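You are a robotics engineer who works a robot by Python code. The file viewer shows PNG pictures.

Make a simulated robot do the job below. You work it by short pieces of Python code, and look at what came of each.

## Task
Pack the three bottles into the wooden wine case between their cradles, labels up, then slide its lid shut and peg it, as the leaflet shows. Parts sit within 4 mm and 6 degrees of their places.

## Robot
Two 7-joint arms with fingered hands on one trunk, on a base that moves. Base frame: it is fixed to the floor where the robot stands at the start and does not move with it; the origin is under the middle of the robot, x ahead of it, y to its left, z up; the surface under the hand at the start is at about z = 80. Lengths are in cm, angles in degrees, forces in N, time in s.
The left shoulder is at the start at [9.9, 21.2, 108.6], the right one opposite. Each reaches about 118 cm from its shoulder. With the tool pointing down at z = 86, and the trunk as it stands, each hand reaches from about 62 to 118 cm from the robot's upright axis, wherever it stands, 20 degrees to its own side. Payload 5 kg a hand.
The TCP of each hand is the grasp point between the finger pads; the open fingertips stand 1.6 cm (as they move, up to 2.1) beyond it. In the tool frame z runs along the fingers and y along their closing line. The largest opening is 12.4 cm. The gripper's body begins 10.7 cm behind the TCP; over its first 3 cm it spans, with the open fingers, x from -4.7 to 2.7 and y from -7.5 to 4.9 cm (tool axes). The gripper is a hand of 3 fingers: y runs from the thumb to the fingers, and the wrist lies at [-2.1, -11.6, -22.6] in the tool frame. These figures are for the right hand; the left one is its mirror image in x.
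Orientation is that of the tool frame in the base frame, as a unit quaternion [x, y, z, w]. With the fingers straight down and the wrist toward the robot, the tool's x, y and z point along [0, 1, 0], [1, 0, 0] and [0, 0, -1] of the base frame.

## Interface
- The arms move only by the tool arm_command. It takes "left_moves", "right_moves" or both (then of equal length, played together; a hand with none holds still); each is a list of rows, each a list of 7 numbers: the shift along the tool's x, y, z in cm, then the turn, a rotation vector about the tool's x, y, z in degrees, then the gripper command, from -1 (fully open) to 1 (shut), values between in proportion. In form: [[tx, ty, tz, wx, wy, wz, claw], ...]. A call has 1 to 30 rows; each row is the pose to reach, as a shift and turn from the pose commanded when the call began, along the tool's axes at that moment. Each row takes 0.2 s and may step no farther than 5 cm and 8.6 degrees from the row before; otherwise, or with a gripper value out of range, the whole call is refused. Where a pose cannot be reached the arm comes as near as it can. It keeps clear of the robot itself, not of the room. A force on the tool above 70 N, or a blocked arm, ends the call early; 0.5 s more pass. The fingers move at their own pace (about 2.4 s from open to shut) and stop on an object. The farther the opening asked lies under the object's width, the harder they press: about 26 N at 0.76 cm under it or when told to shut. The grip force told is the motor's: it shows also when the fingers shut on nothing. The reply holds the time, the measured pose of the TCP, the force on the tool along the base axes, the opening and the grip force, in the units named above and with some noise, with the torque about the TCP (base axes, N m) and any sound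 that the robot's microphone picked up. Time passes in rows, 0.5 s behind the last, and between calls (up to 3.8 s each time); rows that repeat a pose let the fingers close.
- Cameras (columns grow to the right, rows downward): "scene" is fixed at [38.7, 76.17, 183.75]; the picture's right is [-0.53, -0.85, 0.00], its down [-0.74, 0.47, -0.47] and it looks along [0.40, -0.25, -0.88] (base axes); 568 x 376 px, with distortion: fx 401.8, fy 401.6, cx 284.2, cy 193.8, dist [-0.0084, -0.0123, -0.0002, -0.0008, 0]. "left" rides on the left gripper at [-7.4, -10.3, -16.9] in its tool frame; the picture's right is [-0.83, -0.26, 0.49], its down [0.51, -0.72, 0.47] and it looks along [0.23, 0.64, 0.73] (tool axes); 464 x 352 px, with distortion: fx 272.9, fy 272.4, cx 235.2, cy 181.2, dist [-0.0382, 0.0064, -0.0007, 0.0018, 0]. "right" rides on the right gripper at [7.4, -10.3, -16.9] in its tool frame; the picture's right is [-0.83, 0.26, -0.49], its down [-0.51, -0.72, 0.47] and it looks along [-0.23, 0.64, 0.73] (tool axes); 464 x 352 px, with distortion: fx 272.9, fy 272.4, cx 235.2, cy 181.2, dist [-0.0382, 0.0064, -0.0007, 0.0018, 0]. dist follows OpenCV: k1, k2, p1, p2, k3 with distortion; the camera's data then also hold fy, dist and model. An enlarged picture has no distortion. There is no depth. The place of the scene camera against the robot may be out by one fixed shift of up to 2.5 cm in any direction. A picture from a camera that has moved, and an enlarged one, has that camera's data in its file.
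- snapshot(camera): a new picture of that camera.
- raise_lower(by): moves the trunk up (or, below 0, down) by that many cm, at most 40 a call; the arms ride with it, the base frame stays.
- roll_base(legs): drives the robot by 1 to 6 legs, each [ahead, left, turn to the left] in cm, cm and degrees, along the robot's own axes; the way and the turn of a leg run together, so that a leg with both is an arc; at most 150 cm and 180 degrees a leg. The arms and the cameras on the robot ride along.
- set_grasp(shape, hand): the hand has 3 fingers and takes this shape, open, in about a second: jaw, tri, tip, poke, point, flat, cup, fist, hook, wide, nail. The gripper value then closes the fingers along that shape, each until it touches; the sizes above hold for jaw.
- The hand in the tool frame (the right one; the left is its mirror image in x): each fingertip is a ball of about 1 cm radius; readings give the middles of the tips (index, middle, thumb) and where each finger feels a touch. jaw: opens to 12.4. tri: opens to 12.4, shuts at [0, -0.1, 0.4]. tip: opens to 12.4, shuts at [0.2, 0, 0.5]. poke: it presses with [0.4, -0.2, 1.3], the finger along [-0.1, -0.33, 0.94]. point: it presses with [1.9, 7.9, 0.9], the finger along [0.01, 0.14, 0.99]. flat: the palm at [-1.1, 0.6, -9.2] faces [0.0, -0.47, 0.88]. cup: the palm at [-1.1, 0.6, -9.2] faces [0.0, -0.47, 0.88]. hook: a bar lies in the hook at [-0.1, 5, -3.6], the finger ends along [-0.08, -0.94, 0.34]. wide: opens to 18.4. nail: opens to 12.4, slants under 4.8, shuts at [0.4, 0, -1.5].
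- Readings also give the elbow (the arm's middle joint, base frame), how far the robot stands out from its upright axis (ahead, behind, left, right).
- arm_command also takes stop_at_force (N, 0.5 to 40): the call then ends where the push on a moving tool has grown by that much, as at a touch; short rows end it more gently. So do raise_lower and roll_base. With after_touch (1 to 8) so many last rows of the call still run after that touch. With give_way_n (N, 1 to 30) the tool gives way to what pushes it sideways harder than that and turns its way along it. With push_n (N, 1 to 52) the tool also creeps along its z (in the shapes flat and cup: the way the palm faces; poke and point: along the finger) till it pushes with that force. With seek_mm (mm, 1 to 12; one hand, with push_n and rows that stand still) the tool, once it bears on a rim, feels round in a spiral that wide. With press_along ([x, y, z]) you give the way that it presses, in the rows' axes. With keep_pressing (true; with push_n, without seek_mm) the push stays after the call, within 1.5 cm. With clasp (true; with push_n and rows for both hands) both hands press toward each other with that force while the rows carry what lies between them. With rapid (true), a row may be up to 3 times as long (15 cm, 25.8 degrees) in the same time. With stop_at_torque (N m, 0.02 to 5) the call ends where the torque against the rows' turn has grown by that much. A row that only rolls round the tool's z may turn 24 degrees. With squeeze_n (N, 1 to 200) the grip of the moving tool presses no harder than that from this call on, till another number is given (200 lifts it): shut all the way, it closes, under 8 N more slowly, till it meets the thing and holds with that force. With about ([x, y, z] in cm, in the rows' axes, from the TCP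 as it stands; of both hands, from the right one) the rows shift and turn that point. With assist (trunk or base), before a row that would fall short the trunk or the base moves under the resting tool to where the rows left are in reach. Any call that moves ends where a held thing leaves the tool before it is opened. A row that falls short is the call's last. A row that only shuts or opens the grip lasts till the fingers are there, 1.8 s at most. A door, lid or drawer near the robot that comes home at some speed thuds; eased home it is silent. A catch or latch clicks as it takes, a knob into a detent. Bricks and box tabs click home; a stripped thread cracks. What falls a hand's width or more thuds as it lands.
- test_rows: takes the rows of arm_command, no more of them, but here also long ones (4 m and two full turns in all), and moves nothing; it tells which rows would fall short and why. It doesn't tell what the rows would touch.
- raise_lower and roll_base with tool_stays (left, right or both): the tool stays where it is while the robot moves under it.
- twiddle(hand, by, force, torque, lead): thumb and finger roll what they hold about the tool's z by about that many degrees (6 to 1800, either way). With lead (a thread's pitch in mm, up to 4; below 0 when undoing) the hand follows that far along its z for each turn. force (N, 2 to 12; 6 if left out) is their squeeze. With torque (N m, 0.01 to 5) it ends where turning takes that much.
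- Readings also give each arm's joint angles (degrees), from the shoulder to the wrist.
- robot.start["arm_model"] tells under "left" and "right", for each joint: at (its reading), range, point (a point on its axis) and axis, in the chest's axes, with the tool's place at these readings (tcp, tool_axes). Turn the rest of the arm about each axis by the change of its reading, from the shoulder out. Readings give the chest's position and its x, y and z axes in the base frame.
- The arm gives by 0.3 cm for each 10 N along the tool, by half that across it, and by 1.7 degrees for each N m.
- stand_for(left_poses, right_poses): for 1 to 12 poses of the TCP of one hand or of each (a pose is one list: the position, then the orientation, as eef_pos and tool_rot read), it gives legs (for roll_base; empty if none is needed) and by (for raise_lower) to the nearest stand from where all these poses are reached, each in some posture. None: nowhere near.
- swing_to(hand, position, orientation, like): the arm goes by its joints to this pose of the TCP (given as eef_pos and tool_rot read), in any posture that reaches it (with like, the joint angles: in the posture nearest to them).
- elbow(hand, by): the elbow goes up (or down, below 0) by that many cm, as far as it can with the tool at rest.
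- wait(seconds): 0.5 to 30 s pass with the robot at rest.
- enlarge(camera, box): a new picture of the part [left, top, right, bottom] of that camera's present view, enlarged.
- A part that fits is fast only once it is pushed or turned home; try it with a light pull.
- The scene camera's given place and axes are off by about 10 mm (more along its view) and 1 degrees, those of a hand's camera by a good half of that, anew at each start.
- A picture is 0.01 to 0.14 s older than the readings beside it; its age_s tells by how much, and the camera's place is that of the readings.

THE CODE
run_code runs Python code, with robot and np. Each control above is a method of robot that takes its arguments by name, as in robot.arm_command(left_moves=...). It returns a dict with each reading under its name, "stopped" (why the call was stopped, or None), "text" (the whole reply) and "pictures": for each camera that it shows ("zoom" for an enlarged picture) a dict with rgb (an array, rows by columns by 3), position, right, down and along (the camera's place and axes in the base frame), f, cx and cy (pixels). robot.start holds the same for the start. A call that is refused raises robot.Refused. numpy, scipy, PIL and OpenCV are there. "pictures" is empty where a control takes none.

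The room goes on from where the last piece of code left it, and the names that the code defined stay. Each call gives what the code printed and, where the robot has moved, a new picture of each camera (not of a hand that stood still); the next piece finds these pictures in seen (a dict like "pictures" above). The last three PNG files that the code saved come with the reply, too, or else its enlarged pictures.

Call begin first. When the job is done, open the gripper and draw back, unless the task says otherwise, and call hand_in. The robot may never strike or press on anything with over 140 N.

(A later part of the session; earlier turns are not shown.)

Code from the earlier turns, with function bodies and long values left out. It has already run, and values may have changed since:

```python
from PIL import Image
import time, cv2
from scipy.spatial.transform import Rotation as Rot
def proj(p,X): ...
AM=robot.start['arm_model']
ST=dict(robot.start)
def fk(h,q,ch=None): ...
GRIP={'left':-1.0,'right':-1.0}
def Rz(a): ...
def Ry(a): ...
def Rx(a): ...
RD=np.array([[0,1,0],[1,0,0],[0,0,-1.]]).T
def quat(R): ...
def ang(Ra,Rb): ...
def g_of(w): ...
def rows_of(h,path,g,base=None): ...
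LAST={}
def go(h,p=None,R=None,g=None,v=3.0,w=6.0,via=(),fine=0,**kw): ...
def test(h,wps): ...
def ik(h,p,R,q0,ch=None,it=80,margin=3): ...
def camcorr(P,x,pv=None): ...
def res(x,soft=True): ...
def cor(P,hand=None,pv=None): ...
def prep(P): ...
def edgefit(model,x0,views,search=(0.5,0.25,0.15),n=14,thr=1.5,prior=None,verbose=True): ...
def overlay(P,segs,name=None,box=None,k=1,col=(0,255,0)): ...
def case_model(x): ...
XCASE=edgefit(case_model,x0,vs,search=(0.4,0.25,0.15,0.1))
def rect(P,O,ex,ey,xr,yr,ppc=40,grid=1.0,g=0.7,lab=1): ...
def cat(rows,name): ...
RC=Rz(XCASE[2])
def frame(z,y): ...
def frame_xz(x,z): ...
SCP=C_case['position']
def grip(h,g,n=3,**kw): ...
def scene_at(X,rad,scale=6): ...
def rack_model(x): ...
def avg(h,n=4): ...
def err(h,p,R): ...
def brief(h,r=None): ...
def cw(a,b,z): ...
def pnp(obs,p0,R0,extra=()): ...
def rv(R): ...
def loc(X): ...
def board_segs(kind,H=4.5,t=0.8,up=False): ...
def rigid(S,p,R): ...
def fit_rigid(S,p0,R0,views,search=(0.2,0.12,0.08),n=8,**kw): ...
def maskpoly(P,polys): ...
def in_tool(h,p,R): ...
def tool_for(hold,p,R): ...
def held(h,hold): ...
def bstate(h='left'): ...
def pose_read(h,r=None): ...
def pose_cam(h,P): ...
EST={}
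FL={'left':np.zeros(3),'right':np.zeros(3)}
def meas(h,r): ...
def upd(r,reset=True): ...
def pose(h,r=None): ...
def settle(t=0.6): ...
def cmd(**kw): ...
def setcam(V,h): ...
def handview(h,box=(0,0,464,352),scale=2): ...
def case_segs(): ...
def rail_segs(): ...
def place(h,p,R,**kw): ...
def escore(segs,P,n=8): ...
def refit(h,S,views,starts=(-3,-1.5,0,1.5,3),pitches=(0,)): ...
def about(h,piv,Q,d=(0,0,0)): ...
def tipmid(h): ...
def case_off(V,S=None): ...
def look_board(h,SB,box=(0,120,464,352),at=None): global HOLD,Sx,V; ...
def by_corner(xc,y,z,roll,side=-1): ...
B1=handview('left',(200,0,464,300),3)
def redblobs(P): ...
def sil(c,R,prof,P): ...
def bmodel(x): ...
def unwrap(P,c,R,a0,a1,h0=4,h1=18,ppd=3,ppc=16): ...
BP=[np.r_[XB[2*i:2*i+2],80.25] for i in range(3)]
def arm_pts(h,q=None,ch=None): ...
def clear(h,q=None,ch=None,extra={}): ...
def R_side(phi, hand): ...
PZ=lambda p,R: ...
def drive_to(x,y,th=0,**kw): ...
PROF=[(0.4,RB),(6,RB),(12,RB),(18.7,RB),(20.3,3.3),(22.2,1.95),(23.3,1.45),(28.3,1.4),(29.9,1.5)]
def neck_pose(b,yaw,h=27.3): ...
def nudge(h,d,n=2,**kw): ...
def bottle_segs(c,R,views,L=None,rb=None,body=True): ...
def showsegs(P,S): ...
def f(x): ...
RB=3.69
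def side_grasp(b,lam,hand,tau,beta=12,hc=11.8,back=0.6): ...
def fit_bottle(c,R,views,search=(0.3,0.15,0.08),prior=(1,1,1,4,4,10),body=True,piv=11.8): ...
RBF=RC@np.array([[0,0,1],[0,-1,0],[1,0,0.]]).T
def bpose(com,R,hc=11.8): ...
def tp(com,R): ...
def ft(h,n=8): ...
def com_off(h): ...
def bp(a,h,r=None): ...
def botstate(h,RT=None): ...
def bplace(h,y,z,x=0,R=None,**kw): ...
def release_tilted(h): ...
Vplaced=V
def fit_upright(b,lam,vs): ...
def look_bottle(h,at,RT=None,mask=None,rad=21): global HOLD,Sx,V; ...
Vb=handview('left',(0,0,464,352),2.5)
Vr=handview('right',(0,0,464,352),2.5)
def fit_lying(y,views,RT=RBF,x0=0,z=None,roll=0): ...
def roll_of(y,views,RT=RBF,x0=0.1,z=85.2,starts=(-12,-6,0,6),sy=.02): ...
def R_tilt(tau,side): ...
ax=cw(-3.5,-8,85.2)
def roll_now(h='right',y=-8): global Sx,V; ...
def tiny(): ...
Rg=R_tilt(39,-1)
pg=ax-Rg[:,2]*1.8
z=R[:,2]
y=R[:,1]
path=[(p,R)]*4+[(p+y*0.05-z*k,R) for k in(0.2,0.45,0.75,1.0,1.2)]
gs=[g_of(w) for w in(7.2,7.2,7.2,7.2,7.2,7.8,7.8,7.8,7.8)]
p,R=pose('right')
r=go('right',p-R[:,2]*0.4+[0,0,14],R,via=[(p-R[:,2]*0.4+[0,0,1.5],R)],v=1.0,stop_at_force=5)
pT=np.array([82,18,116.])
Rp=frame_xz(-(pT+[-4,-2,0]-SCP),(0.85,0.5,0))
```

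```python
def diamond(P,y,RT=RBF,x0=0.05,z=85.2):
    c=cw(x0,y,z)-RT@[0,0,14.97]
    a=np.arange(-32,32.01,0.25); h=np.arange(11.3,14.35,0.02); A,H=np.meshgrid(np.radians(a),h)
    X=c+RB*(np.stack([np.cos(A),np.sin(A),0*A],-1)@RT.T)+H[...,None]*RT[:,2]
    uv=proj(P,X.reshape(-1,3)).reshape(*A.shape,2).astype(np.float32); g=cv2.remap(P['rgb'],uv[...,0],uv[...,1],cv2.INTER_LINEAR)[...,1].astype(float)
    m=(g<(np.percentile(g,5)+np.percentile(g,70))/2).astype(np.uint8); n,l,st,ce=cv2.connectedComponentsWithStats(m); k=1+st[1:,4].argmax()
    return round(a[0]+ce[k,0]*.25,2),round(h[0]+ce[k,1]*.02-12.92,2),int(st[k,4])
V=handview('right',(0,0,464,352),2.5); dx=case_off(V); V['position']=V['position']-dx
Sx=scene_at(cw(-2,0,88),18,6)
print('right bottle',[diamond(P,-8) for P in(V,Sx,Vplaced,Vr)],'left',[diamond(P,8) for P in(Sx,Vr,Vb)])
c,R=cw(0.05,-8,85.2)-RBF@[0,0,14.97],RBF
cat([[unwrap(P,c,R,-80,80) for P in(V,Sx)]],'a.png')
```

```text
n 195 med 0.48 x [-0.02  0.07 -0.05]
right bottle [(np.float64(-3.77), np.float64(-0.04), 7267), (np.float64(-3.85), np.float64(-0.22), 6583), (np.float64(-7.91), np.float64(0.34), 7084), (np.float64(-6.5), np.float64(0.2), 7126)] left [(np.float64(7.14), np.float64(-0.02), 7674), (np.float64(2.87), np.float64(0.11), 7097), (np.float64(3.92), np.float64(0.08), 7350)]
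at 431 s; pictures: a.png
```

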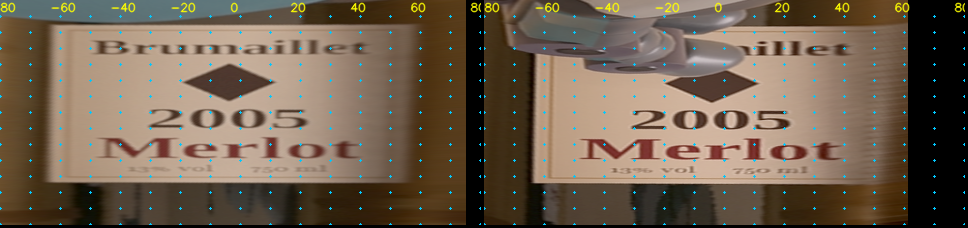

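```python
r=go('right',(80,20,112),pose('right')[1],v=2.5)
pT=np.array([82,14,119.]); Rp=frame_xz(-(pT+[-4,-2,0]-SCP),(0.85,0.5,0))
r=go('right',pT,Rp,v=2.5); print(brief('right'),clear('right'))
Sx=scene_at(cw(-2,0,88),18,6); print('scene',diamond(Sx,-8),diamond(Sx,8))
HP=[]
for shp,ws in(('tip',(3.4,2.0)),('nail',(3.4,2.0))):
    upd(robot.set_grasp(shape=shp,hand='right'))
    for w in ws:
        grip('right',g_of(w),4,squeeze_n=200); p,R=pose('right'); print(shp,w,ST['right_opening'],ST['right_fingertips'])
        P=scene_at(p+R@[0,0,-5],10,4); HP.append(rect(P,p,R[:,1],R[:,2],(-8,9),(-12,3),22,lab=2))
cat([HP],'a.png')
```

```text
right p=[ 81.79  13.94 118.8 ] z=[ 0.86  0.51 -0.  ] y=[ 0.33 -0.55  0.77] F=[0.3, 0.0, -0.2] T=[0.02, 0.02, -0.01] open=7.91 gf=0.0 q=[62.4, 65.3, -40.2, 141.0, -43.6, -56.7, 139.4] touch=None stop=None {}
scene (np.float64(-4.15), np.float64(-0.11), 7592) (np.float64(7.15), np.float64(-0.02), 7672)
tip 3.4 3.28 [[0.13, 2.69, 0.49], [-1.26, -0.37, -5.59], [0.03, -2.88, 0.42]]
tip 2.0 1.74 [[0.17, 1.92, 0.63], [-1.31, -0.43, -5.69], [-0.02, -2.06, 0.37]]
nail 3.4 3.37 [[0.36, 2.54, -1.53], [-1.31, -0.43, -5.69], [0.32, -2.82, -1.58]]
nail 2.0 2.09 [[0.5, 2.02, -1.42], [-1.27, -0.38, -5.61], [0.25, -2.13, -1.64]]
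at 450 s; pictures: scene, right, a.png
```

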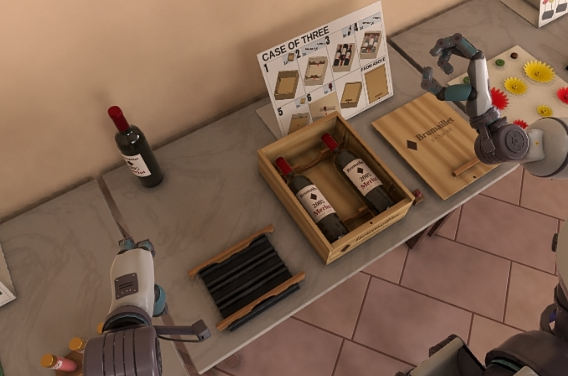

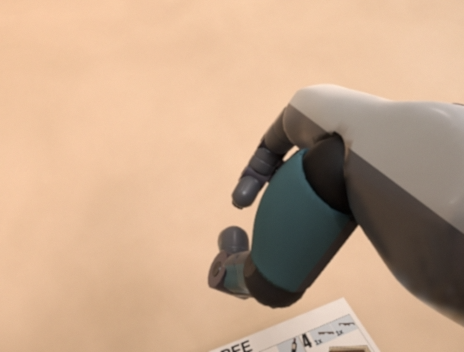

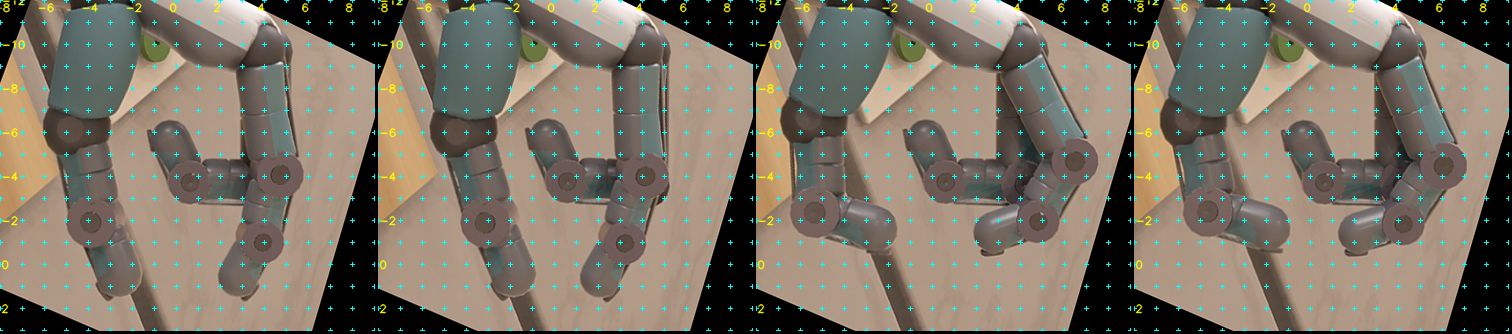

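```python
upd(robot.set_grasp(shape='tip',hand='right')); GRIP['right']=-1
RY=RC@Rz(90)@RD
def over(y,x=2.3,dz=0): return cw(x,y,85.2+4.58+0.5+dz)
r=go('right',over(8,dz=12),RY,g=1.0,via=[((80,22,114),RY)],v=2.5,squeeze_n=10); print(brief('right'),clear('right'))
r=go('right',over(8,dz=1.2),RY,v=1.5,stop_at_force=4); assert not r['stopped']
r=go('right',over(8,dz=-0.6),RY,v=0.1,stop_at_force=4); print(brief('right'),loc(pose('right')[0]))
def dia(y,RT=RBF):
    Sx=scene_at(cw(-2 if RT is RBF else 2,y,89),5,6); return diamond(Sx,y,RT)
print(dia(8)); tiny()
```

```text
right p=[ 83.14  43.66 102.54] z=[ 0.  0. -1.] y=[-0.01  1.    0.  ] F=[-0.2, 0.5, 0.0] T=[0.03, 0.0, -0.01] open=0.0 gf=10.2 q=[143.8, 26.9, -111.3, 98.9, -50.6, 44.5, 144.7] touch=None stop=None {}
   * stopped in row 20 (right hand) the force on the tool changed by as much as was asked; the commanded pose now lies on the row's line, as far along as the tool got
STOPPED: stopped in row 20 (right hand): the force on the tool changed by as much as was asked; the commanded pose now lies on the row's line, as far along as the tool got
right p=[83.25 43.51 89.91] z=[-0. -0. -1.] y=[-0.01  1.   -0.  ] F=[1.5, -1.4, 1.8] T=[0.0, 0.03, -0.01] open=0.0 gf=4.4 q=[136.0, 25.4, -116.3, 98.8, -56.3, 36.4, 143.1] touch=None stop=stopped in row 20 (right hand): the force on the tool changed by as much as was asked; the commanded pose now lies on the row's line, as far along as the tool got [ 2.31  8.13 89.91]
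(np.float64(6.96), np.float64(-0.01), 7676)
at 471 s; pictures: scene, right, a.png
```

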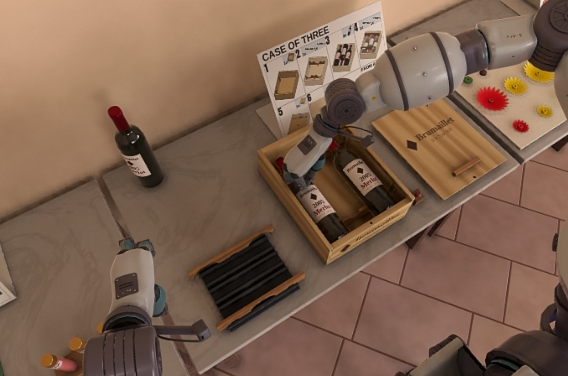

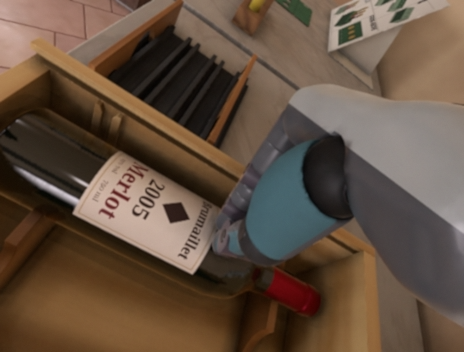

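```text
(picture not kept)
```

```python
def dia2(y,RT=RBF,h='right'):
    V=handview(h,(0,100,280,352),2.5); return float(dia(y,RT)[0]),float(diamond(V,y,RT)[0])
r=nudge('right',[0,0,-0.15]); print(r['right_mean force'],dia2(8))
for i in range(4):
    r=nudge('right',[0,0.15,0]); a=dia2(8); print(r['right_mean force'],a)
    if np.mean(a)<1.2: break
tiny()
```

```text
[-1.01, 0.72, 6.51] (3.84, 5.74)
[0.07, 0.37, 5.85] (4.54, 4.85)
[-0.32, -0.86, 6.17] (4.93, 7.02)
[-0.83, -1.52, 6.69] (2.96, 3.84)
[-0.19, -3.71, 6.37] (1.19, 2.21)
at 480 s; pictures: scene, right, a.png
```

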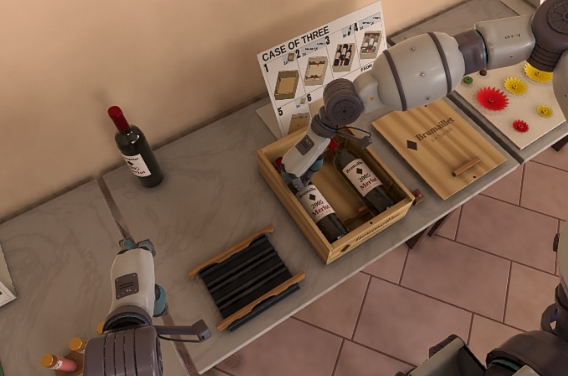

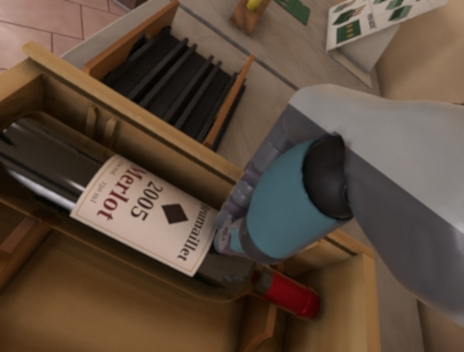

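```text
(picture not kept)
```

```python
for i in range(2):
    r=nudge('right',[0,0.15,-0.02]); a=dia2(8); print(r['right_mean force'],a)
r=nudge('right',[0,-0.1,1.2],n=4); print(dia2(8)); settle(2.0); print(dia2(8)); tiny()
```

```text
[-0.5, -2.91, 5.59] (-1.34, 1.6)
[0.12, -1.87, 7.05] (-2.29, -1.35)
(-2.29, -1.29)
(-2.29, -1.35)
at 492 s; pictures: scene, right, a.png
```

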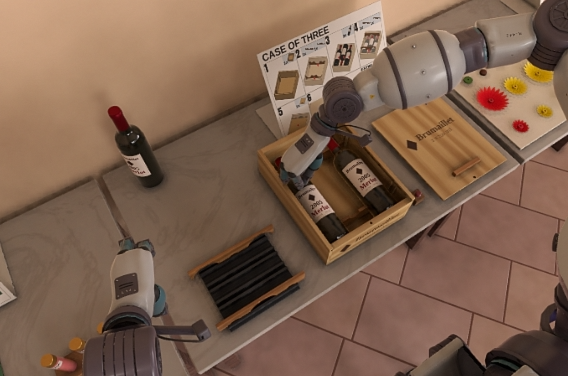

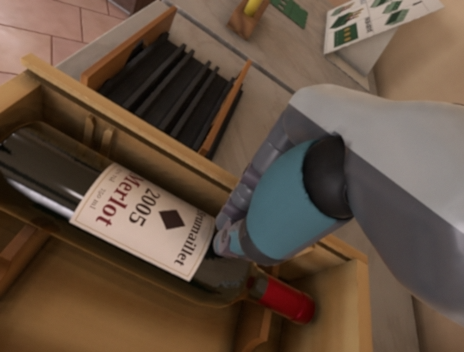

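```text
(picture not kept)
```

```python
p,R=pose('right')
r=go('right',(74,8,112),RY,via=[(p+[0,0,12],R)],v=2.5); print(brief('right'),clear('right'))
V=handview('left',(170,30,330,230),4); Sx=scene_at(BP[0]+[0,0,15],19,4)
bb,lam=fit_upright(BP[0],126.5,[V,Sx,B1])
rng=np.random.default_rng(0)
def ik_all(h,p,R,n=60,ch=None):
    lim=np.array(AM[h]['range']); out=[]
    for i in range(n):
        q,ok=ik(h,p,R,rng.uniform(lim[:,0],lim[:,1]),ch,it=60)
        if ok: out.append((fk(h,q,ch)[2][3],q))
    return sorted(out,key=lambda t:t[0][2])
pg,Rg,dd=side_grasp(bb,lam,'left',0,beta=16,hc=11.2,back=0.25)
for e,q in ik_all('left',pg,Rg,50)[::2]: print(e,q.round(0),clear('left',q))
print(ST['left_joint angles']); tiny()
```

```text
right p=[ 73.91   8.14 112.11] z=[-0.  0. -1.] y=[-0.01  1.    0.  ] F=[1.2, 0.0, 0.1] T=[0.05, 0.02, -0.03] open=0.0 gf=9.8 q=[152.0, 68.3, -105.8, 111.6, -47.0, 73.0, 129.9] touch=None stop=None {}
n 587 med 0.78 x [113.24  76.73 126.58]
[53.6  67.2  82.51] [ 68.  13.  26.  74.  51. -57.  28.] {'table': (-4.6, 'elbow'), 'rack': (-7.5, 'elbow'), 'smallb': (4.8, 'fore')}
[49.47 76.12 83.47] [ 64.  26.   8.  74.  62. -45.  38.] {'table': (-3.1, 'elbow'), 'rack': (-6.6, 'elbow'), 'smallb': (2.4, 'fore')}
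[59.71 57.51 86.43] [ 78.  -0.  48.  74.  35. -69.  13.] {'table': (-1.3, 'elbow'), 'case': (2.3, 'elbow'), 'rack': (-6.0, 'elbow'), 'smallb': (7.5, 'fore')}
[47.08 83.24 87.06] [  64.   37.   -7.   74. -108.   34. -135.] {'table': (0.0, 'elbow'), 'rack': (-0.6, 'elbow'), 'smallb': (-0.2, 'fore')}
[46.38 86.57 89.91] [ 65.  43. -17.  74.  77. -27.  49.] {'table': (2.3, 'elbow'), 'rack': (2.6, 'elbow'), 'smallb': (-1.2, 'fore')}
[46.18 92.05 97.56] [ 75.  54. -42.  74.  89. -14.  54.] {'table': (7.6, 'fore'), 'rack': (6.9, 'fore'), 'smallb': (-1.5, 'fore')}
[46.3  92.54 98.62] [ 76.  55. -46.  74.  92. -12.  53.] {'table': (7.9, 'fore'), 'rack': (7.4, 'fore'), 'smallb': (-1.3, 'fore')}
[ 47.52  94.56 105.38] [  92.   60.  -72.   74.  -38.    2. -164.] {'table': (9.3, 'wrist'), 'rack': (9.0, 'fore'), 'smallb': (0.5, 'fore')}
[ 47.6   94.63 105.75] [ 93.  60. -74.  74. 155.  -2.   4.] {'table': (9.3, 'wrist'), 'rack': (9.1, 'fore'), 'smallb': (0.6, 'fore')}
[ 47.65  94.64 105.88] [ 93.  60. -74.  74. 160.  -2.  -2.] {'table': (9.3, 'wrist'), 'rack': (9.1, 'fore'), 'smallb': (0.7, 'fore')}
[ 47.71  94.67 106.11] [ 94.  60. -75.  74. -10.   2. 169.] {'table': (9.3, 'wrist'), 'rack': (9.2, 'fore'), 'smallb': (0.7, 'fore')}
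[ 47.76  94.7  106.33] [ 94.  60. -76.  74.   0.   2. 159.] {'table': (9.3, 'wrist'), 'rack': (9.2, 'fore'), 'smallb': (0.8, 'fore')}
[ 47.82  94.73 106.56] [ 95.  60. -77.  74.  11.   2. 149.] {'table': (9.3, 'wrist'), 'rack': (9.3, 'fore'), 'smallb': (0.9, 'fore')}
[ 47.88  94.74 106.75] [  95.   60.  -78.   74. -161.   -2.  -39.] {'table': (9.3, 'wrist'), 'rack': (9.3, 'fore'), 'smallb': (0.9, 'fore')}
[ 47.97  94.78 107.08] [  96.   60.  -79.   74. -148.   -2.  -51.] {'table': (9.3, 'wrist'), 'rack': (9.4, 'fore'), 'smallb': (1.1, 'fore')}
[ 48.12  94.83 107.62] [  98.   61.  -82.   74. -132.   -3.  -66.] {'table': (9.3, 'wrist'), 'rack': (9.5, 'fore'), 'smallb': (1.2, 'fore')}
[ 50.58  94.38 114.38] [-63. 121.  68.  74.  89.  13.  86.] {'table': (9.3, 'wrist'), 'smallb': (3.4, 'fore')}
[ 50.59  94.38 114.41] [-63. 121.  68.  74.  89.  13.  86.] {'table': (9.3, 'wrist'), 'smallb': (3.4, 'fore')}
[ 71.47  54.5  117.42] [123.  -4. 123.  74. -19. -76. -38.] {'table': (9.3, 'wrist'), 'rack': (9.6, 'fore'), 'smallb': (8.0, 'fore')}
[ 52.97  92.76 119.2 ] [-51. 125.  47.  74. -82. -21. -93.] {'table': (9.3, 'wrist'), 'smallb': (4.7, 'fore')}
[ 70.32  62.06 125.41] [134.   6. 144.  74. 145.  69. 127.] {'table': (9.3, 'wrist'), 'smallb': (8.0, 'fore')}
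[ 57.76  87.53 125.85] [-40. 136.  20.  74. 109.  35.  94.] {'table': (9.3, 'wrist'), 'smallb': (6.8, 'fore')}
[149.6, 105.9, -100.1, 125.8, 83.3, -57.5, 13.2]
at 503 s; pictures: scene, right, a.png
```

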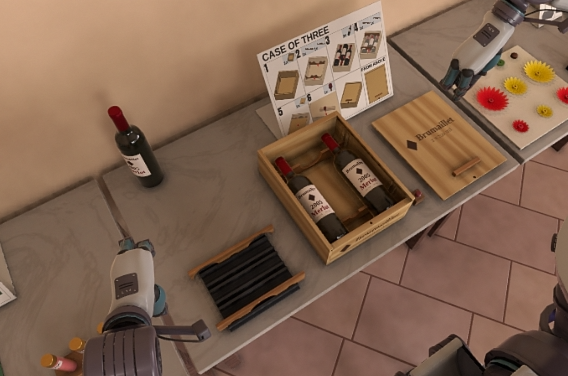

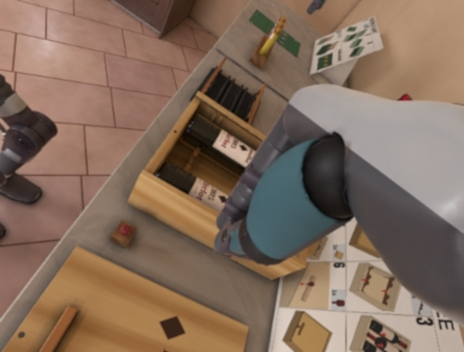

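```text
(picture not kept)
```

```python
pn,Rn=neck_pose(bb,-5); S2=np.array([110.5,60,80.25]); p1,R1=neck_pose(S2,8)
wps=[((98,80,117),Rn),(pn+[0,0,6.5],Rn)]
print(test('left',wps+[(pn,Rn),(p1,R1)]))
r=go('left',*wps[1],via=wps[:1],g=g_of(5.2),v=2.5); print(brief('left'),clear('left'))
r=go('left',pn+[0,0,4.8],Rn,v=1); print(err('left',pn+[0,0,4.8],Rn))
V=handview('left',(130,120,400,352),2); overlay(V,sil(bb,np.eye(3),PROF,V),'a.png');
```

```text
every row is in reach
left fingertips at the last pose, as now bent (base frame): [[115.5, 59.5, 107.0], [115.2, 62.0, 107.0], [105.3, 59.0, 107.1]]
left p=[113.04  76.57 114.17] z=[-0.  0. -1.] y=[ 1.   -0.09 -0.  ] F=[-0.2, 0.5, 0.0] T=[0.01, -0.06, 0.0] open=5.2 gf=0.2 q=[139.6, 44.4, -101.0, 57.7, 94.6, -62.1, 8.8] touch=None stop=None {}
dp=[-0.    0.03  0.  ] dr=[ 0.1  -0.03  0.07]
at 513 s; pictures: scene, left, a.png
```

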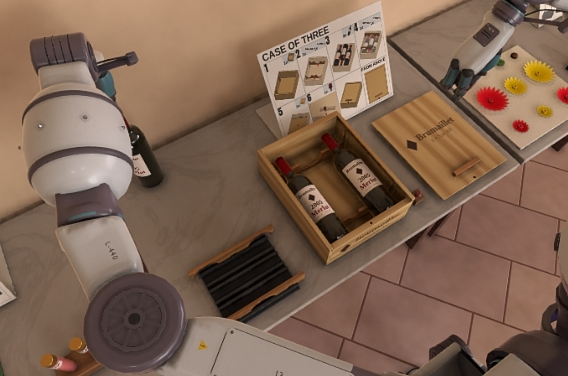

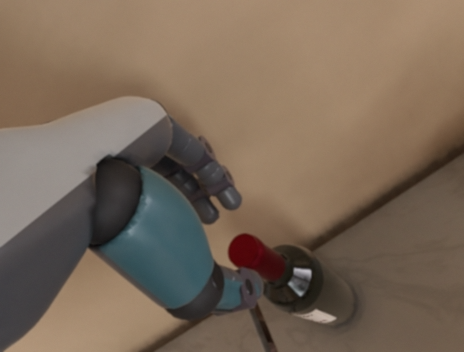

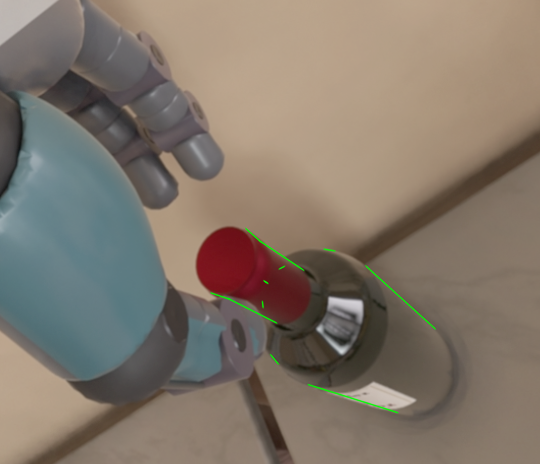

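```python
r=go('left',pn,Rn,v=0.8,stop_at_force=4); assert not r['stopped']
r=grip('left',g_of(3.2),2)
r=grip('left',1.0,5,squeeze_n=200); print(brief('left'))
p,R=pose('left')
r=go('left',p+[0,0,1.4],R,v=0.3); r=settle(0.6); print(r['left_mean force'],ST['left_opening'])
assert r['left_mean force'][2]<-10.5 and 1.3<ST['left_opening']<2.2
r=go('left',p1+[0,0,1.4],R1,v=0.9,w=4)
assert not r['stopped'] and ST['left_force'][2]<-9
r=settle(1.0)
r=go('left',p1+[0,0,-0.1],R1,v=0.15,stop_at_force=9)
for i in range(6):
    r=nudge('left',[0,0,-0.13]); print(r['left_mean force'])
    if r['left_mean force'][2]>-3.5: break
assert r['left_mean force'][2]>-3.5
r=grip('left',g_of(5.2),5)
p,R=pose('left')
r=go('left',p+[0,0,6],R,v=0.8,stop_at_force=4); assert not r['stopped']
Rv=Rz(5)@Ry(-35)@RD
r=go('left',(90,74,107),Rv,via=[(p+[-10,4,7],Rz(5)@Ry(-10)@RD)],v=2.5); print(brief('left'),clear('left'))
V=handview('left',(200,0,464,330),2.2); Sx=scene_at(S2+[0,0,15],19,3.5)
bb,lam=fit_upright([110.5,59.8],139.6,[V,Sx])
```

```text
left p=[113.03  76.31 107.53] z=[-0.  0. -1.] y=[ 1.   -0.09 -0.  ] F=[0.61, -0.41, 0.36] T=[0.02, 0.04, -0.03] open=1.8 gf=18.1 q=[134.9, 46.2, -100.4, 61.4, 91.6, -57.8, 11.4] touch=[[-0.34, 1.06, 0.44], [1.26, 1.36, 0.49], [0.18, -1.34, 0.3]] stop=None
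[0.19, 0.13, -11.99] 1.57
[-0.51, -0.57, -7.54]
[-0.11, -0.72, -4.79]
[0.19, -1.01, -2.89]
left p=[ 90.14  74.2  106.8 ] z=[ 0.57  0.05 -0.82] y=[0.82 0.07 0.57] F=[-0.7, 0.3, 0.0] T=[0.01, -0.03, 0.02] open=5.18 gf=0.0 q=[137.6, 82.5, -107.0, 126.0, 23.4, -50.2, 76.8] touch=None stop=None {}
n 439 med 0.48 x [110.13  59.88 143.09]
at 553 s; pictures: scene, left, a.png
```

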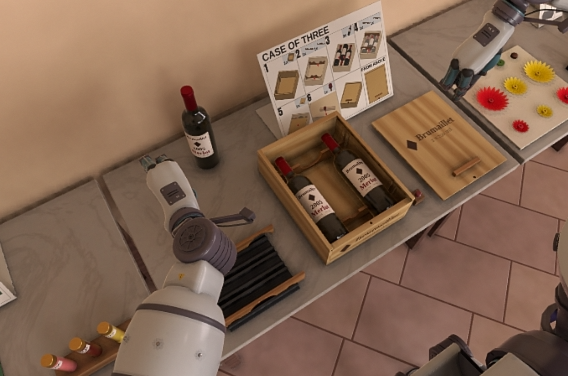

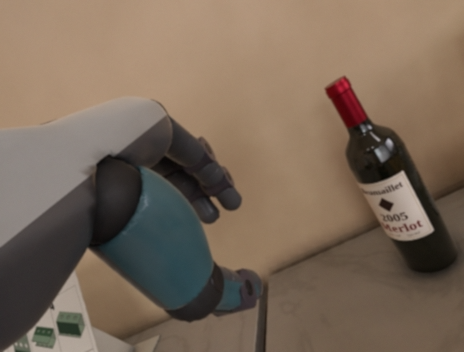

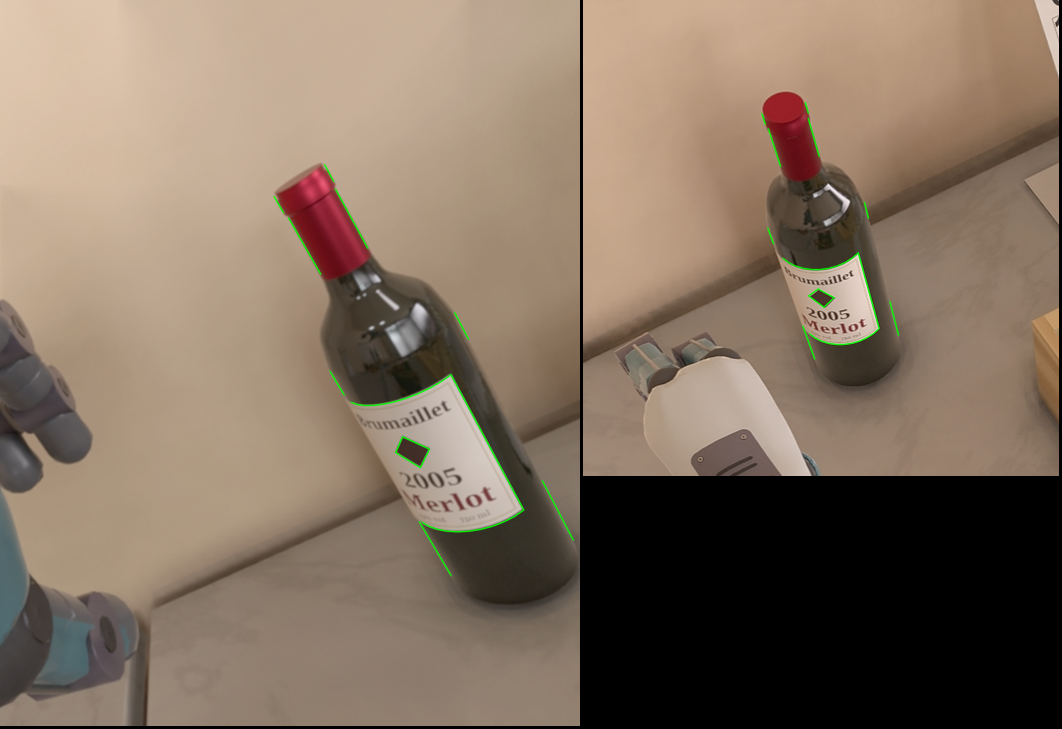

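```python
RBM=RC@np.array([[0,0,1],[0,1,0],[-1,0,0.]]).T   # label up, neck toward the robot
def mid_pose(th,xu,dz=0):
    t=np.radians(th); xb=xu-RB*np.sin(t)
    zb=max(81.51+RB/np.cos(t)-(xb-10.76)*np.tan(t), 81.0+RB*np.cos(t)-0.35*(np.sin(t)+np.cos(t)-1))
    return cw(xb,0,zb+dz),RC@Ry(th)@RC.T@RBM
pg,Rg,dd=side_grasp(bb,lam,'left',0,beta=18,hc=11.2,back=0.25); HOLD=(Rg.T@(bb-pg),Rg.T@Rz(lam))
pm,Rm=mid_pose(26,15.1); print(loc(pm),Rm[:,2],'tip',loc(pm+Rm@[0,0,29.95]))
def carry_wps(Rb):
    return [tp((108,60,102),Rb),tp((98,62,108),Rb),tp((94,60,108),Ry(45)@Rz(15)@Rb),tp((90,58,106),Rz(180)@Rz(-20)@Ry(-10)@Rm@Rz(0)),tp((88,56,106),Rz(120)@Rm),tp((87,54,106),Rz(60)@Rm),tp((86,50,106),Rm)]
wps=[(pg-9*dd+[0,0,9],Rg),(pg-6*dd,Rg),(pg,Rg)]
print(test('left',wps))
r=go('left',*wps[0],g=g_of(10.5),v=2.5); print(brief('left'),clear('left'),ST['left_elbow']); tiny()
```

```text
[13.48  0.   84.29] [-0.9  -0.01  0.44] tip [-13.44   0.    97.42]
every row is in reach
left fingertips at the last pose, as now bent (base frame): [[112.2, 62.4, 92.2], [111.7, 62.9, 90.0], [107.5, 56.9, 91.5]]
left p=[102.38  65.53 100.51] z=[ 0.76 -0.57 -0.31] y=[0.6 0.8 0. ] F=[-0.2, -0.7, 1.0] T=[-0.01, 0.01, 0.0] open=10.43 gf=0.1 q=[107.7, 67.4, -89.7, 111.5, 1.7, -45.5, 167.8] touch=None stop=None {} [44.32, 97.78, 113.14]
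at 559 s; pictures: scene, left, a.png
```

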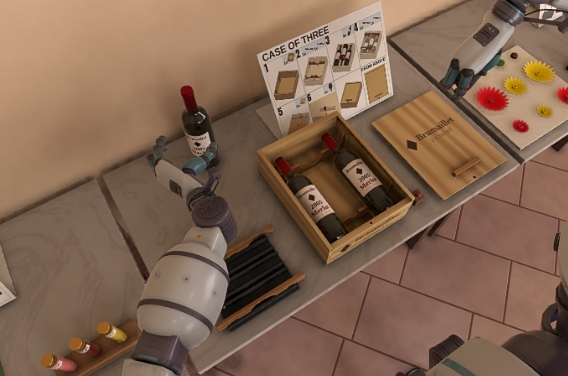

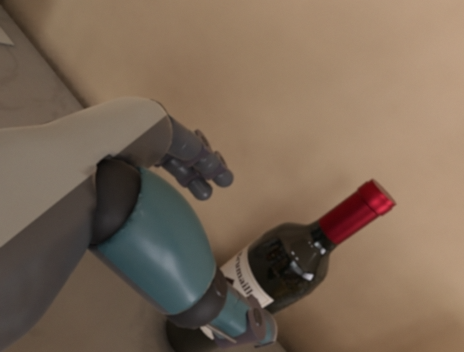

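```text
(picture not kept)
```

```python
r=go('left',pg-5*dd+[0,0,3],Rg,v=1.5,stop_at_force=5); print(clear('left'),ST['left_elbow']); assert not r['stopped']
assert min([v[0] for v in clear('left').values()]+[9])>4
r=go('left',pg-1.5*dd+[0,0,1.5],Rg,v=1.0,stop_at_force=4); print(clear('left'),ST['left_elbow']); assert not r['stopped']
assert min([v[0] for v in clear('left').values()]+[9])>2.5
r=go('left',pg,Rg,v=0.6,stop_at_force=4); print(brief('left'),clear('left'),err('left',pg,Rg)); assert not r['stopped']
r=grip('left',g_of(7.9),3)
r=grip('left',1.0,5,squeeze_n=200); print(brief('left'))
HOLD=in_tool('left',bb,Rz(lam))
p,R=pose('left')
r=go('left',p+[0,0,1.7],R,v=0.3); r=settle(0.6); print(brief('left'))
def Rtilt(az,el): return Rz(az)@Ry(90-el)@Rz(180)
print(ang(Rtilt(lam-180,90),Rz(lam)),ang(Rtilt(-180+XCASE[2],26),Rm))
CW=[tp((109,60,101),Rz(lam)),tp((100,62,106),Rtilt(-37,80)),tp((93,62,105),Rtilt(-45,26)),tp((90,60,105),Rtilt(-90,26)),tp((88,57,104),Rtilt(-135,26)),tp((86,54,103),Rtilt(-180,26))]
print(test('left',CW+[tool_for(HOLD,pm+[0,0,12],Rm),tool_for(HOLD,pm,Rm)]))
V=handview('left',(130,100,464,352),1.8); overlay(V,showsegs(V,bottle_segs(*held('left',HOLD),[V])),'a.png');
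```

```text
{'rack': (8.1, 'fore'), 'smallb': (9.8, 'elbow')} [47.02, 94.83, 106.0]
{'rack': (5.3, 'fore'), 'smallb': (7.5, 'elbow')} [48.31, 91.99, 100.92]
left p=[109.67  60.22  91.54] z=[ 0.76 -0.57 -0.31] y=[0.6 0.8 0. ] F=[-0.1, 0.2, 0.2] T=[-0.05, 0.01, 0.0] open=10.43 gf=0.1 q=[77.8, 50.0, -56.5, 97.6, -3.8, -43.4, 151.3] touch=None stop=None {'table': (7.7, 'fore'), 'rack': (2.6, 'fore'), 'smallb': (7.1, 'elbow')} dp=[ 0.04 -0.03 -0.04] dr=[ 0.01 -0.03  0.14]
left p=[109.69  60.21  91.52] z=[ 0.76 -0.57 -0.31] y=[0.6 0.8 0. ] F=[0.21, 0.43, 0.02] T=[0.04, -0.03, -0.06] open=6.31 gf=26.1 q=[77.9, 50.0, -56.5, 97.6, -3.7, -43.3, 151.3] touch=[[-0.82, 3.68, 0.37], [1.49, 3.68, 0.58], [0.05, -3.44, 0.5]] stop=None
left p=[109.66  60.21  93.3 ] z=[ 0.76 -0.57 -0.31] y=[ 0.6  0.8 -0. ] F=[-0.14, -0.28, -12.21] T=[0.08, 0.07, -0.01] open=6.21 gf=25.9 q=[79.0, 50.6, -56.1, 98.9, -1.0, -44.6, 149.3] touch=[[-0.69, 3.58, 0.42], [1.58, 3.58, 0.63], [0.17, -3.43, 0.48]] stop=None
3.500339304344734e-15 7.286937273081316e-15
every row is in reach
left fingertips at the last pose, as now bent (base frame): [[83.8, 31.1, 89.3], [86.1, 31.1, 89.0], [84.6, 39.6, 89.3]]
at 579 s; pictures: scene, left, a.png
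```

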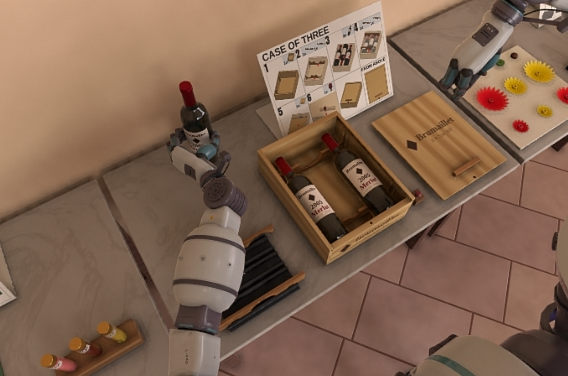

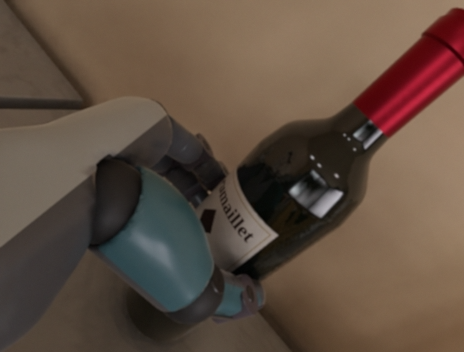

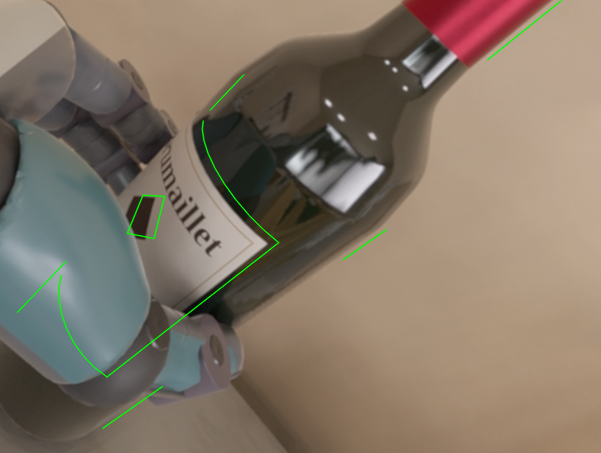

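```python
r=go('left',*CW[2],via=CW[:2],v=1.5,w=4); print(brief('left')); assert not r['stopped'] and ST['left_opening']>5.7
r=go('left',*CW[5],via=CW[3:5],v=1.5,w=4); print(brief('left'),clear('left')); assert not r['stopped'] and ST['left_opening']>5.7
r=go('left',*tool_for(HOLD,pm+[-0.5,0,12],Rm),v=1.5,w=4); print(brief('left'),clear('left'))
V=handview('left',(0,0,464,352),2); Sx=scene_at(cw(0,0,100),19,4.5)
r=go('right',(62,10,104),Rz(25)@Ry(-10)@RD,v=2.5); print(brief('right'))
VR=handview('right',(0,0,464,352),1.6)
cat([[overlay(P,showsegs(P,bottle_segs(*held('left',HOLD),[P]))) for P in(V,Sx)],[overlay(VR,showsegs(VR,bottle_segs(*held('left',HOLD),[VR])))]],'a.png')
```

```text
left p=[ 92.44  62.42 105.21] z=[ 0.1  -0.1  -0.99] y=[ 0.71  0.71 -0.  ] F=[0.5, -0.5, -11.7] T=[-0.01, 0.02, -0.01] open=6.14 gf=25.8 q=[111.1, 53.4, -65.9, 111.4, 51.0, -104.2, 93.7] touch=[[-0.8, 3.69, 0.31], [1.55, 3.61, 0.7], [-0.27, -3.38, 0.46]] stop=None
left p=[ 86.76  54.02 103.26] z=[-0.14 -0.   -0.99] y=[ 0. -1.  0.] F=[0.0, -0.9, -12.3] T=[0.0, -0.04, -0.02] open=6.02 gf=25.5 q=[105.9, 48.3, -58.4, 90.9, 112.7, -90.1, -43.4] touch=[[-0.89, 3.6, 0.46], [1.52, 3.66, 0.57], [0.05, -3.48, 0.44]] stop=None {}
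left p=[ 84.02  35.55 101.71] z=[-0.13 -0.   -0.99] y=[ 0.01 -1.    0.  ] F=[0.3, 0.0, -12.5] T=[0.03, -0.01, 0.02] open=6.04 gf=25.4 q=[107.0, 35.9, -63.5, 97.2, 105.1, -80.4, -27.7] touch=[[-0.82, 3.59, 0.47], [1.56, 3.63, 0.58], [-0.05, -3.48, 0.36]] stop=None {}
   * right hand out of reach, approached as far as the arm can row 8 (row 8: joint 7 at its end (1 is at the shoulder); short by 0.8 cm and 4.0 degrees)
right p=[ 67.68   8.89 107.81] z=[ 0.08  0.07 -0.99] y=[0.61 0.78 0.1 ] F=[0.6, -0.1, -0.4] T=[0.01, 0.02, 0.02] open=0.0 gf=9.5 q=[156.8, 83.9, -110.0, 133.8, -72.8, 56.4, 172.2] touch=None stop=None
at 612 s; pictures: scene, right, left, a.png
```

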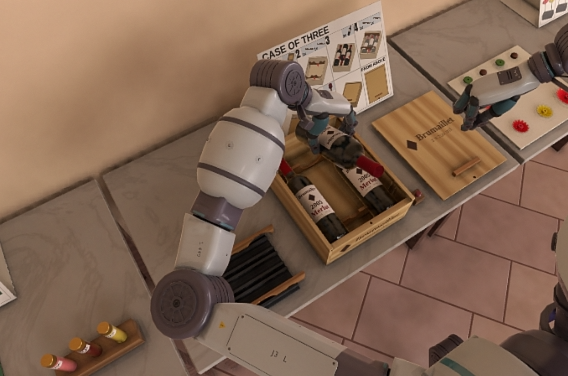

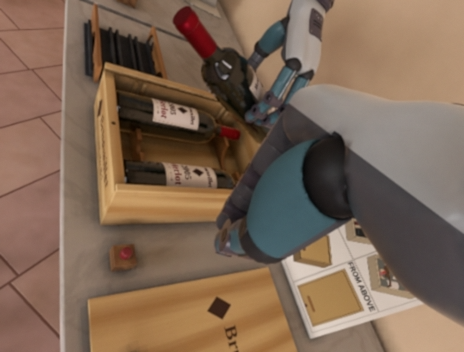

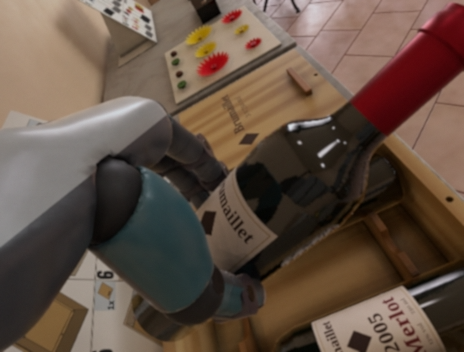

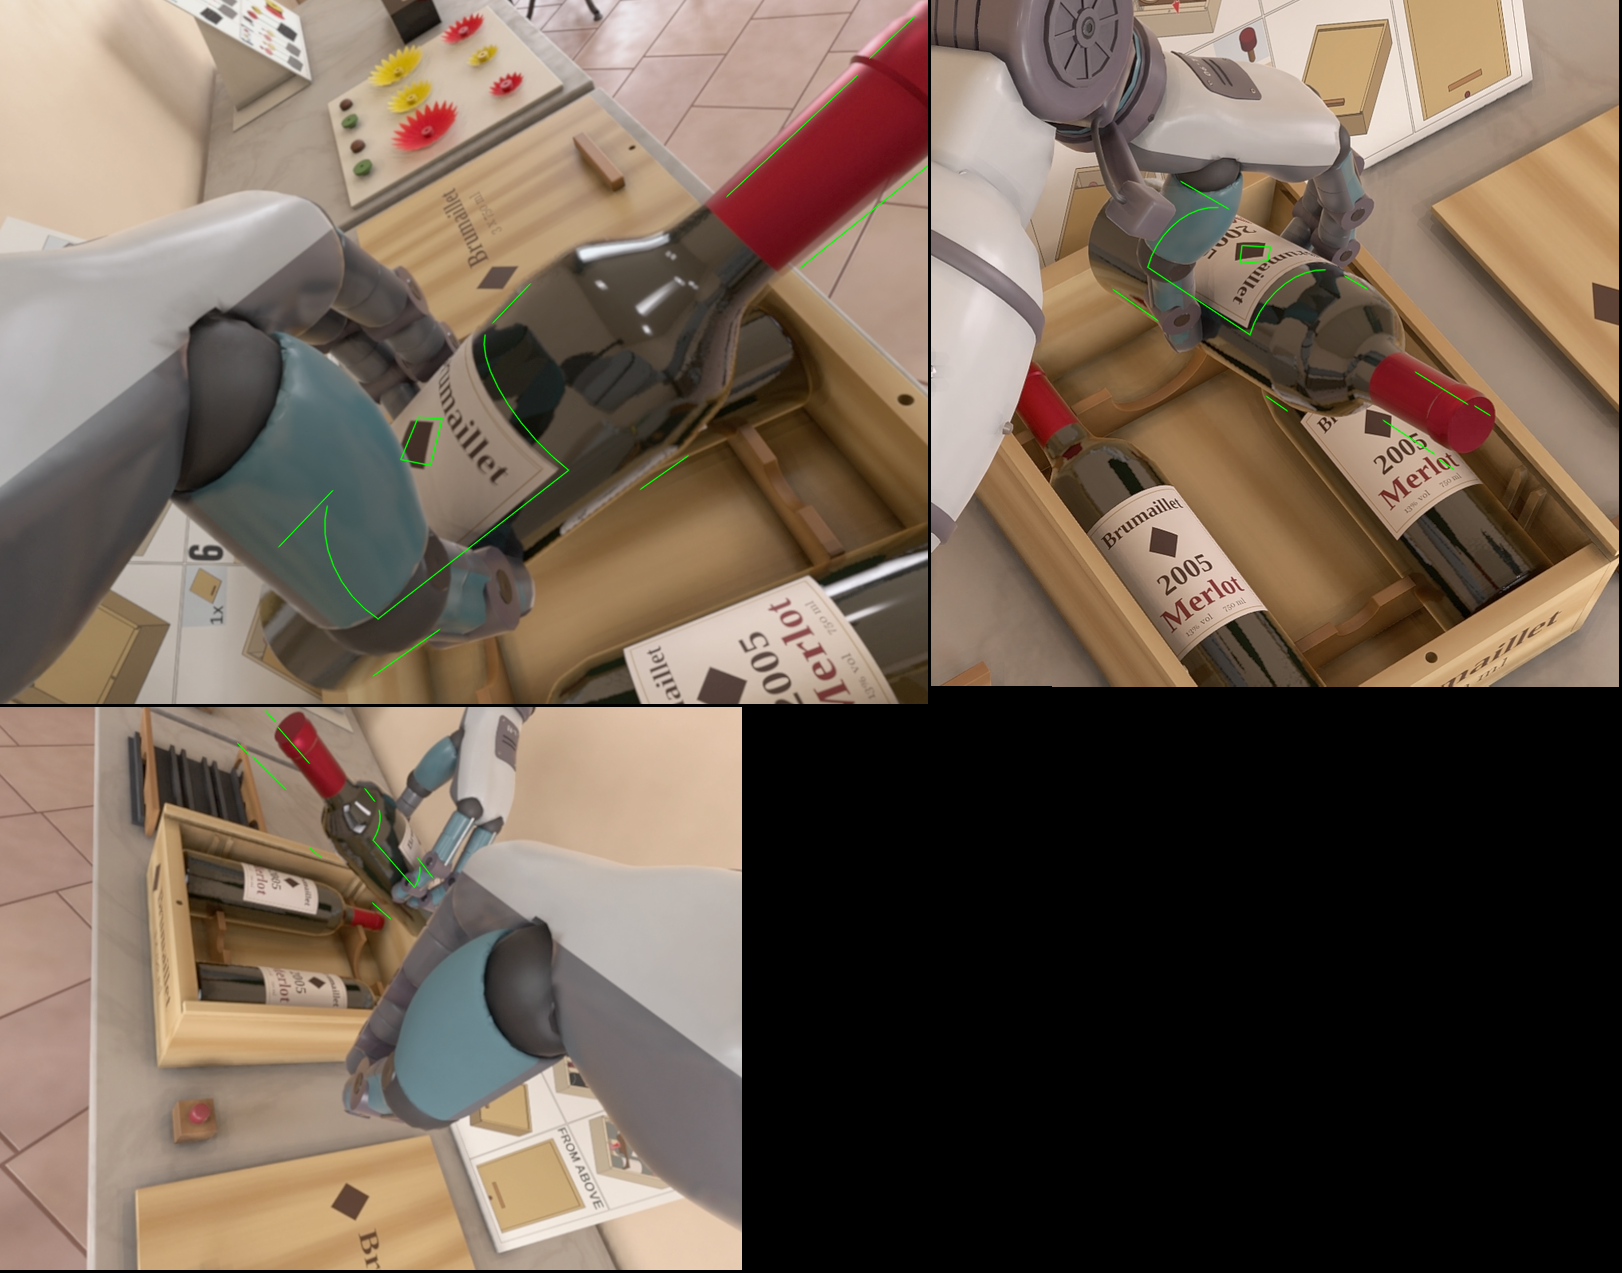

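```python
def cmd(**kw):
    pre={h:(*pose(h),EST[h][2]) for h in('left','right') if h+'_moves' in kw}
    r=upd(robot.arm_command(**kw))
    short=[k for k in r if 'out of reach' in k]
    if short and not r['stopped']: r['stopped']=short[0]
    special=r['stopped'] or any(k in kw for k in('push_n','give_way_n','about','assist','after_touch'))
    for h,(p,R,v) in pre.items():
        m=meas(h,r); F=np.array(r[h+'_force']); dF=np.linalg.norm(F-FL[h]); FL[h]=F
        row=np.array(kw[h+'_moves'][-1]); pp=p+R@row[:3]; Rp=R@Rot.from_rotvec(np.radians(row[3:6])).as_matrix()
        v=v+(0.02+0.008*np.linalg.norm(row[:3])+0.008*np.linalg.norm(row[3:6])+0.02*max(0,dF-2))**2
        if special or np.linalg.norm(pp-m[0])>0.35: v=1.
        w=0.15 if ang(Rp,m[1])<1 else 0.0
        k=v/(v+0.065**2); EST[h]=(pp+k*(m[0]-pp),Rot.from_matrix([Rp,m[1]]).mean([w,1-w]).as_matrix(),v*(1-k))
    for k,v in r['pictures'].items(): LAST[k]=v
    for k in r:
        if k not in robot.start and 'mean' not in k and 'joints allow' not in k and 'touch' not in k and 'stopped in row' not in k: print('   *',k,r[k])
    return r
pR=np.array([67.,8,106]); RR=RC@Rz(55)@RD
q,ok=ik('right',pR,RR,[105,50,-65,125,85,-85,5]); print(ok,q,clear('right',q))
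r=upd(robot.swing_to(hand='right',position=pR.tolist(),orientation=quat(RR),like=q.tolist())); print(brief('right'))
V=handview('left',(0,0,464,352),2); Sx=scene_at(cw(0,0,100),19,4.5); VR=handview('right',(0,0,464,352),1.6)
HML=np.array([(0,275),(270,180),(345,230),(430,270),(465,350),(395,420),(435,535),(535,555),(535,625),(440,655),(370,660),(290,620),(175,490),(0,704)])
maskpoly(V,[HML]); maskpoly(Sx,[[(0,0),(330,0),(440,150),(435,265),(370,255),(380,165),(315,185),(275,260),(275,350),(230,350),(205,240),(160,160),(110,300),(0,560)]])
pb,Rb=fit_bottle(*held('left',HOLD),[V,Sx],search=(0.5,0.3,0.15,0.08)); HOLD=in_tool('left',pb,Rb); print(botstate('left',Rm),'axis in tool',HOLD[0]+HOLD[1]@[0,0,11.2])
cat([[overlay(P,showsegs(P,bottle_segs(pb,Rb,[P])),box=b) for P,b in((V,(300,0,928,704)),(Sx,(100,150,600,500)),(VR,(50,0,500,450)))]],'a.png')
```

```text
True [ 99.46  81.13 -50.43 133.5  102.08 -68.25  -3.09] {}
right p=[ 67.03   8.03 105.99] z=[-0.  0. -1.] y=[ 0.57  0.82 -0.  ] F=[0.2, -0.3, 0.1] T=[0.0, 0.03, 0.01] open=0.0 gf=9.8 q=[99.7, 81.1, -50.5, 133.5, 102.1, -68.5, -2.6] touch=None stop=None
n 218 med 0.32 x [ 0.35  0.12  0.01 -1.14  3.49  0.77]
base=[12.75  0.08 95.97] tip=[-13.39   0.67 110.57] rot(base axes)=[-1.11  3.18 -0.7 ] F=[-0.1, -0.6, -10.9] T=[-0.02, -0.04, 0.01] open=6.02 touch=[[-0.83, 3.54, 0.35], [1.45, 3.63, 0.57], [0.04, -3.47, 0.39]] axis in tool [-0.02 -0.11  0.25]
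at 625 s; pictures: scene, right, a.png
```

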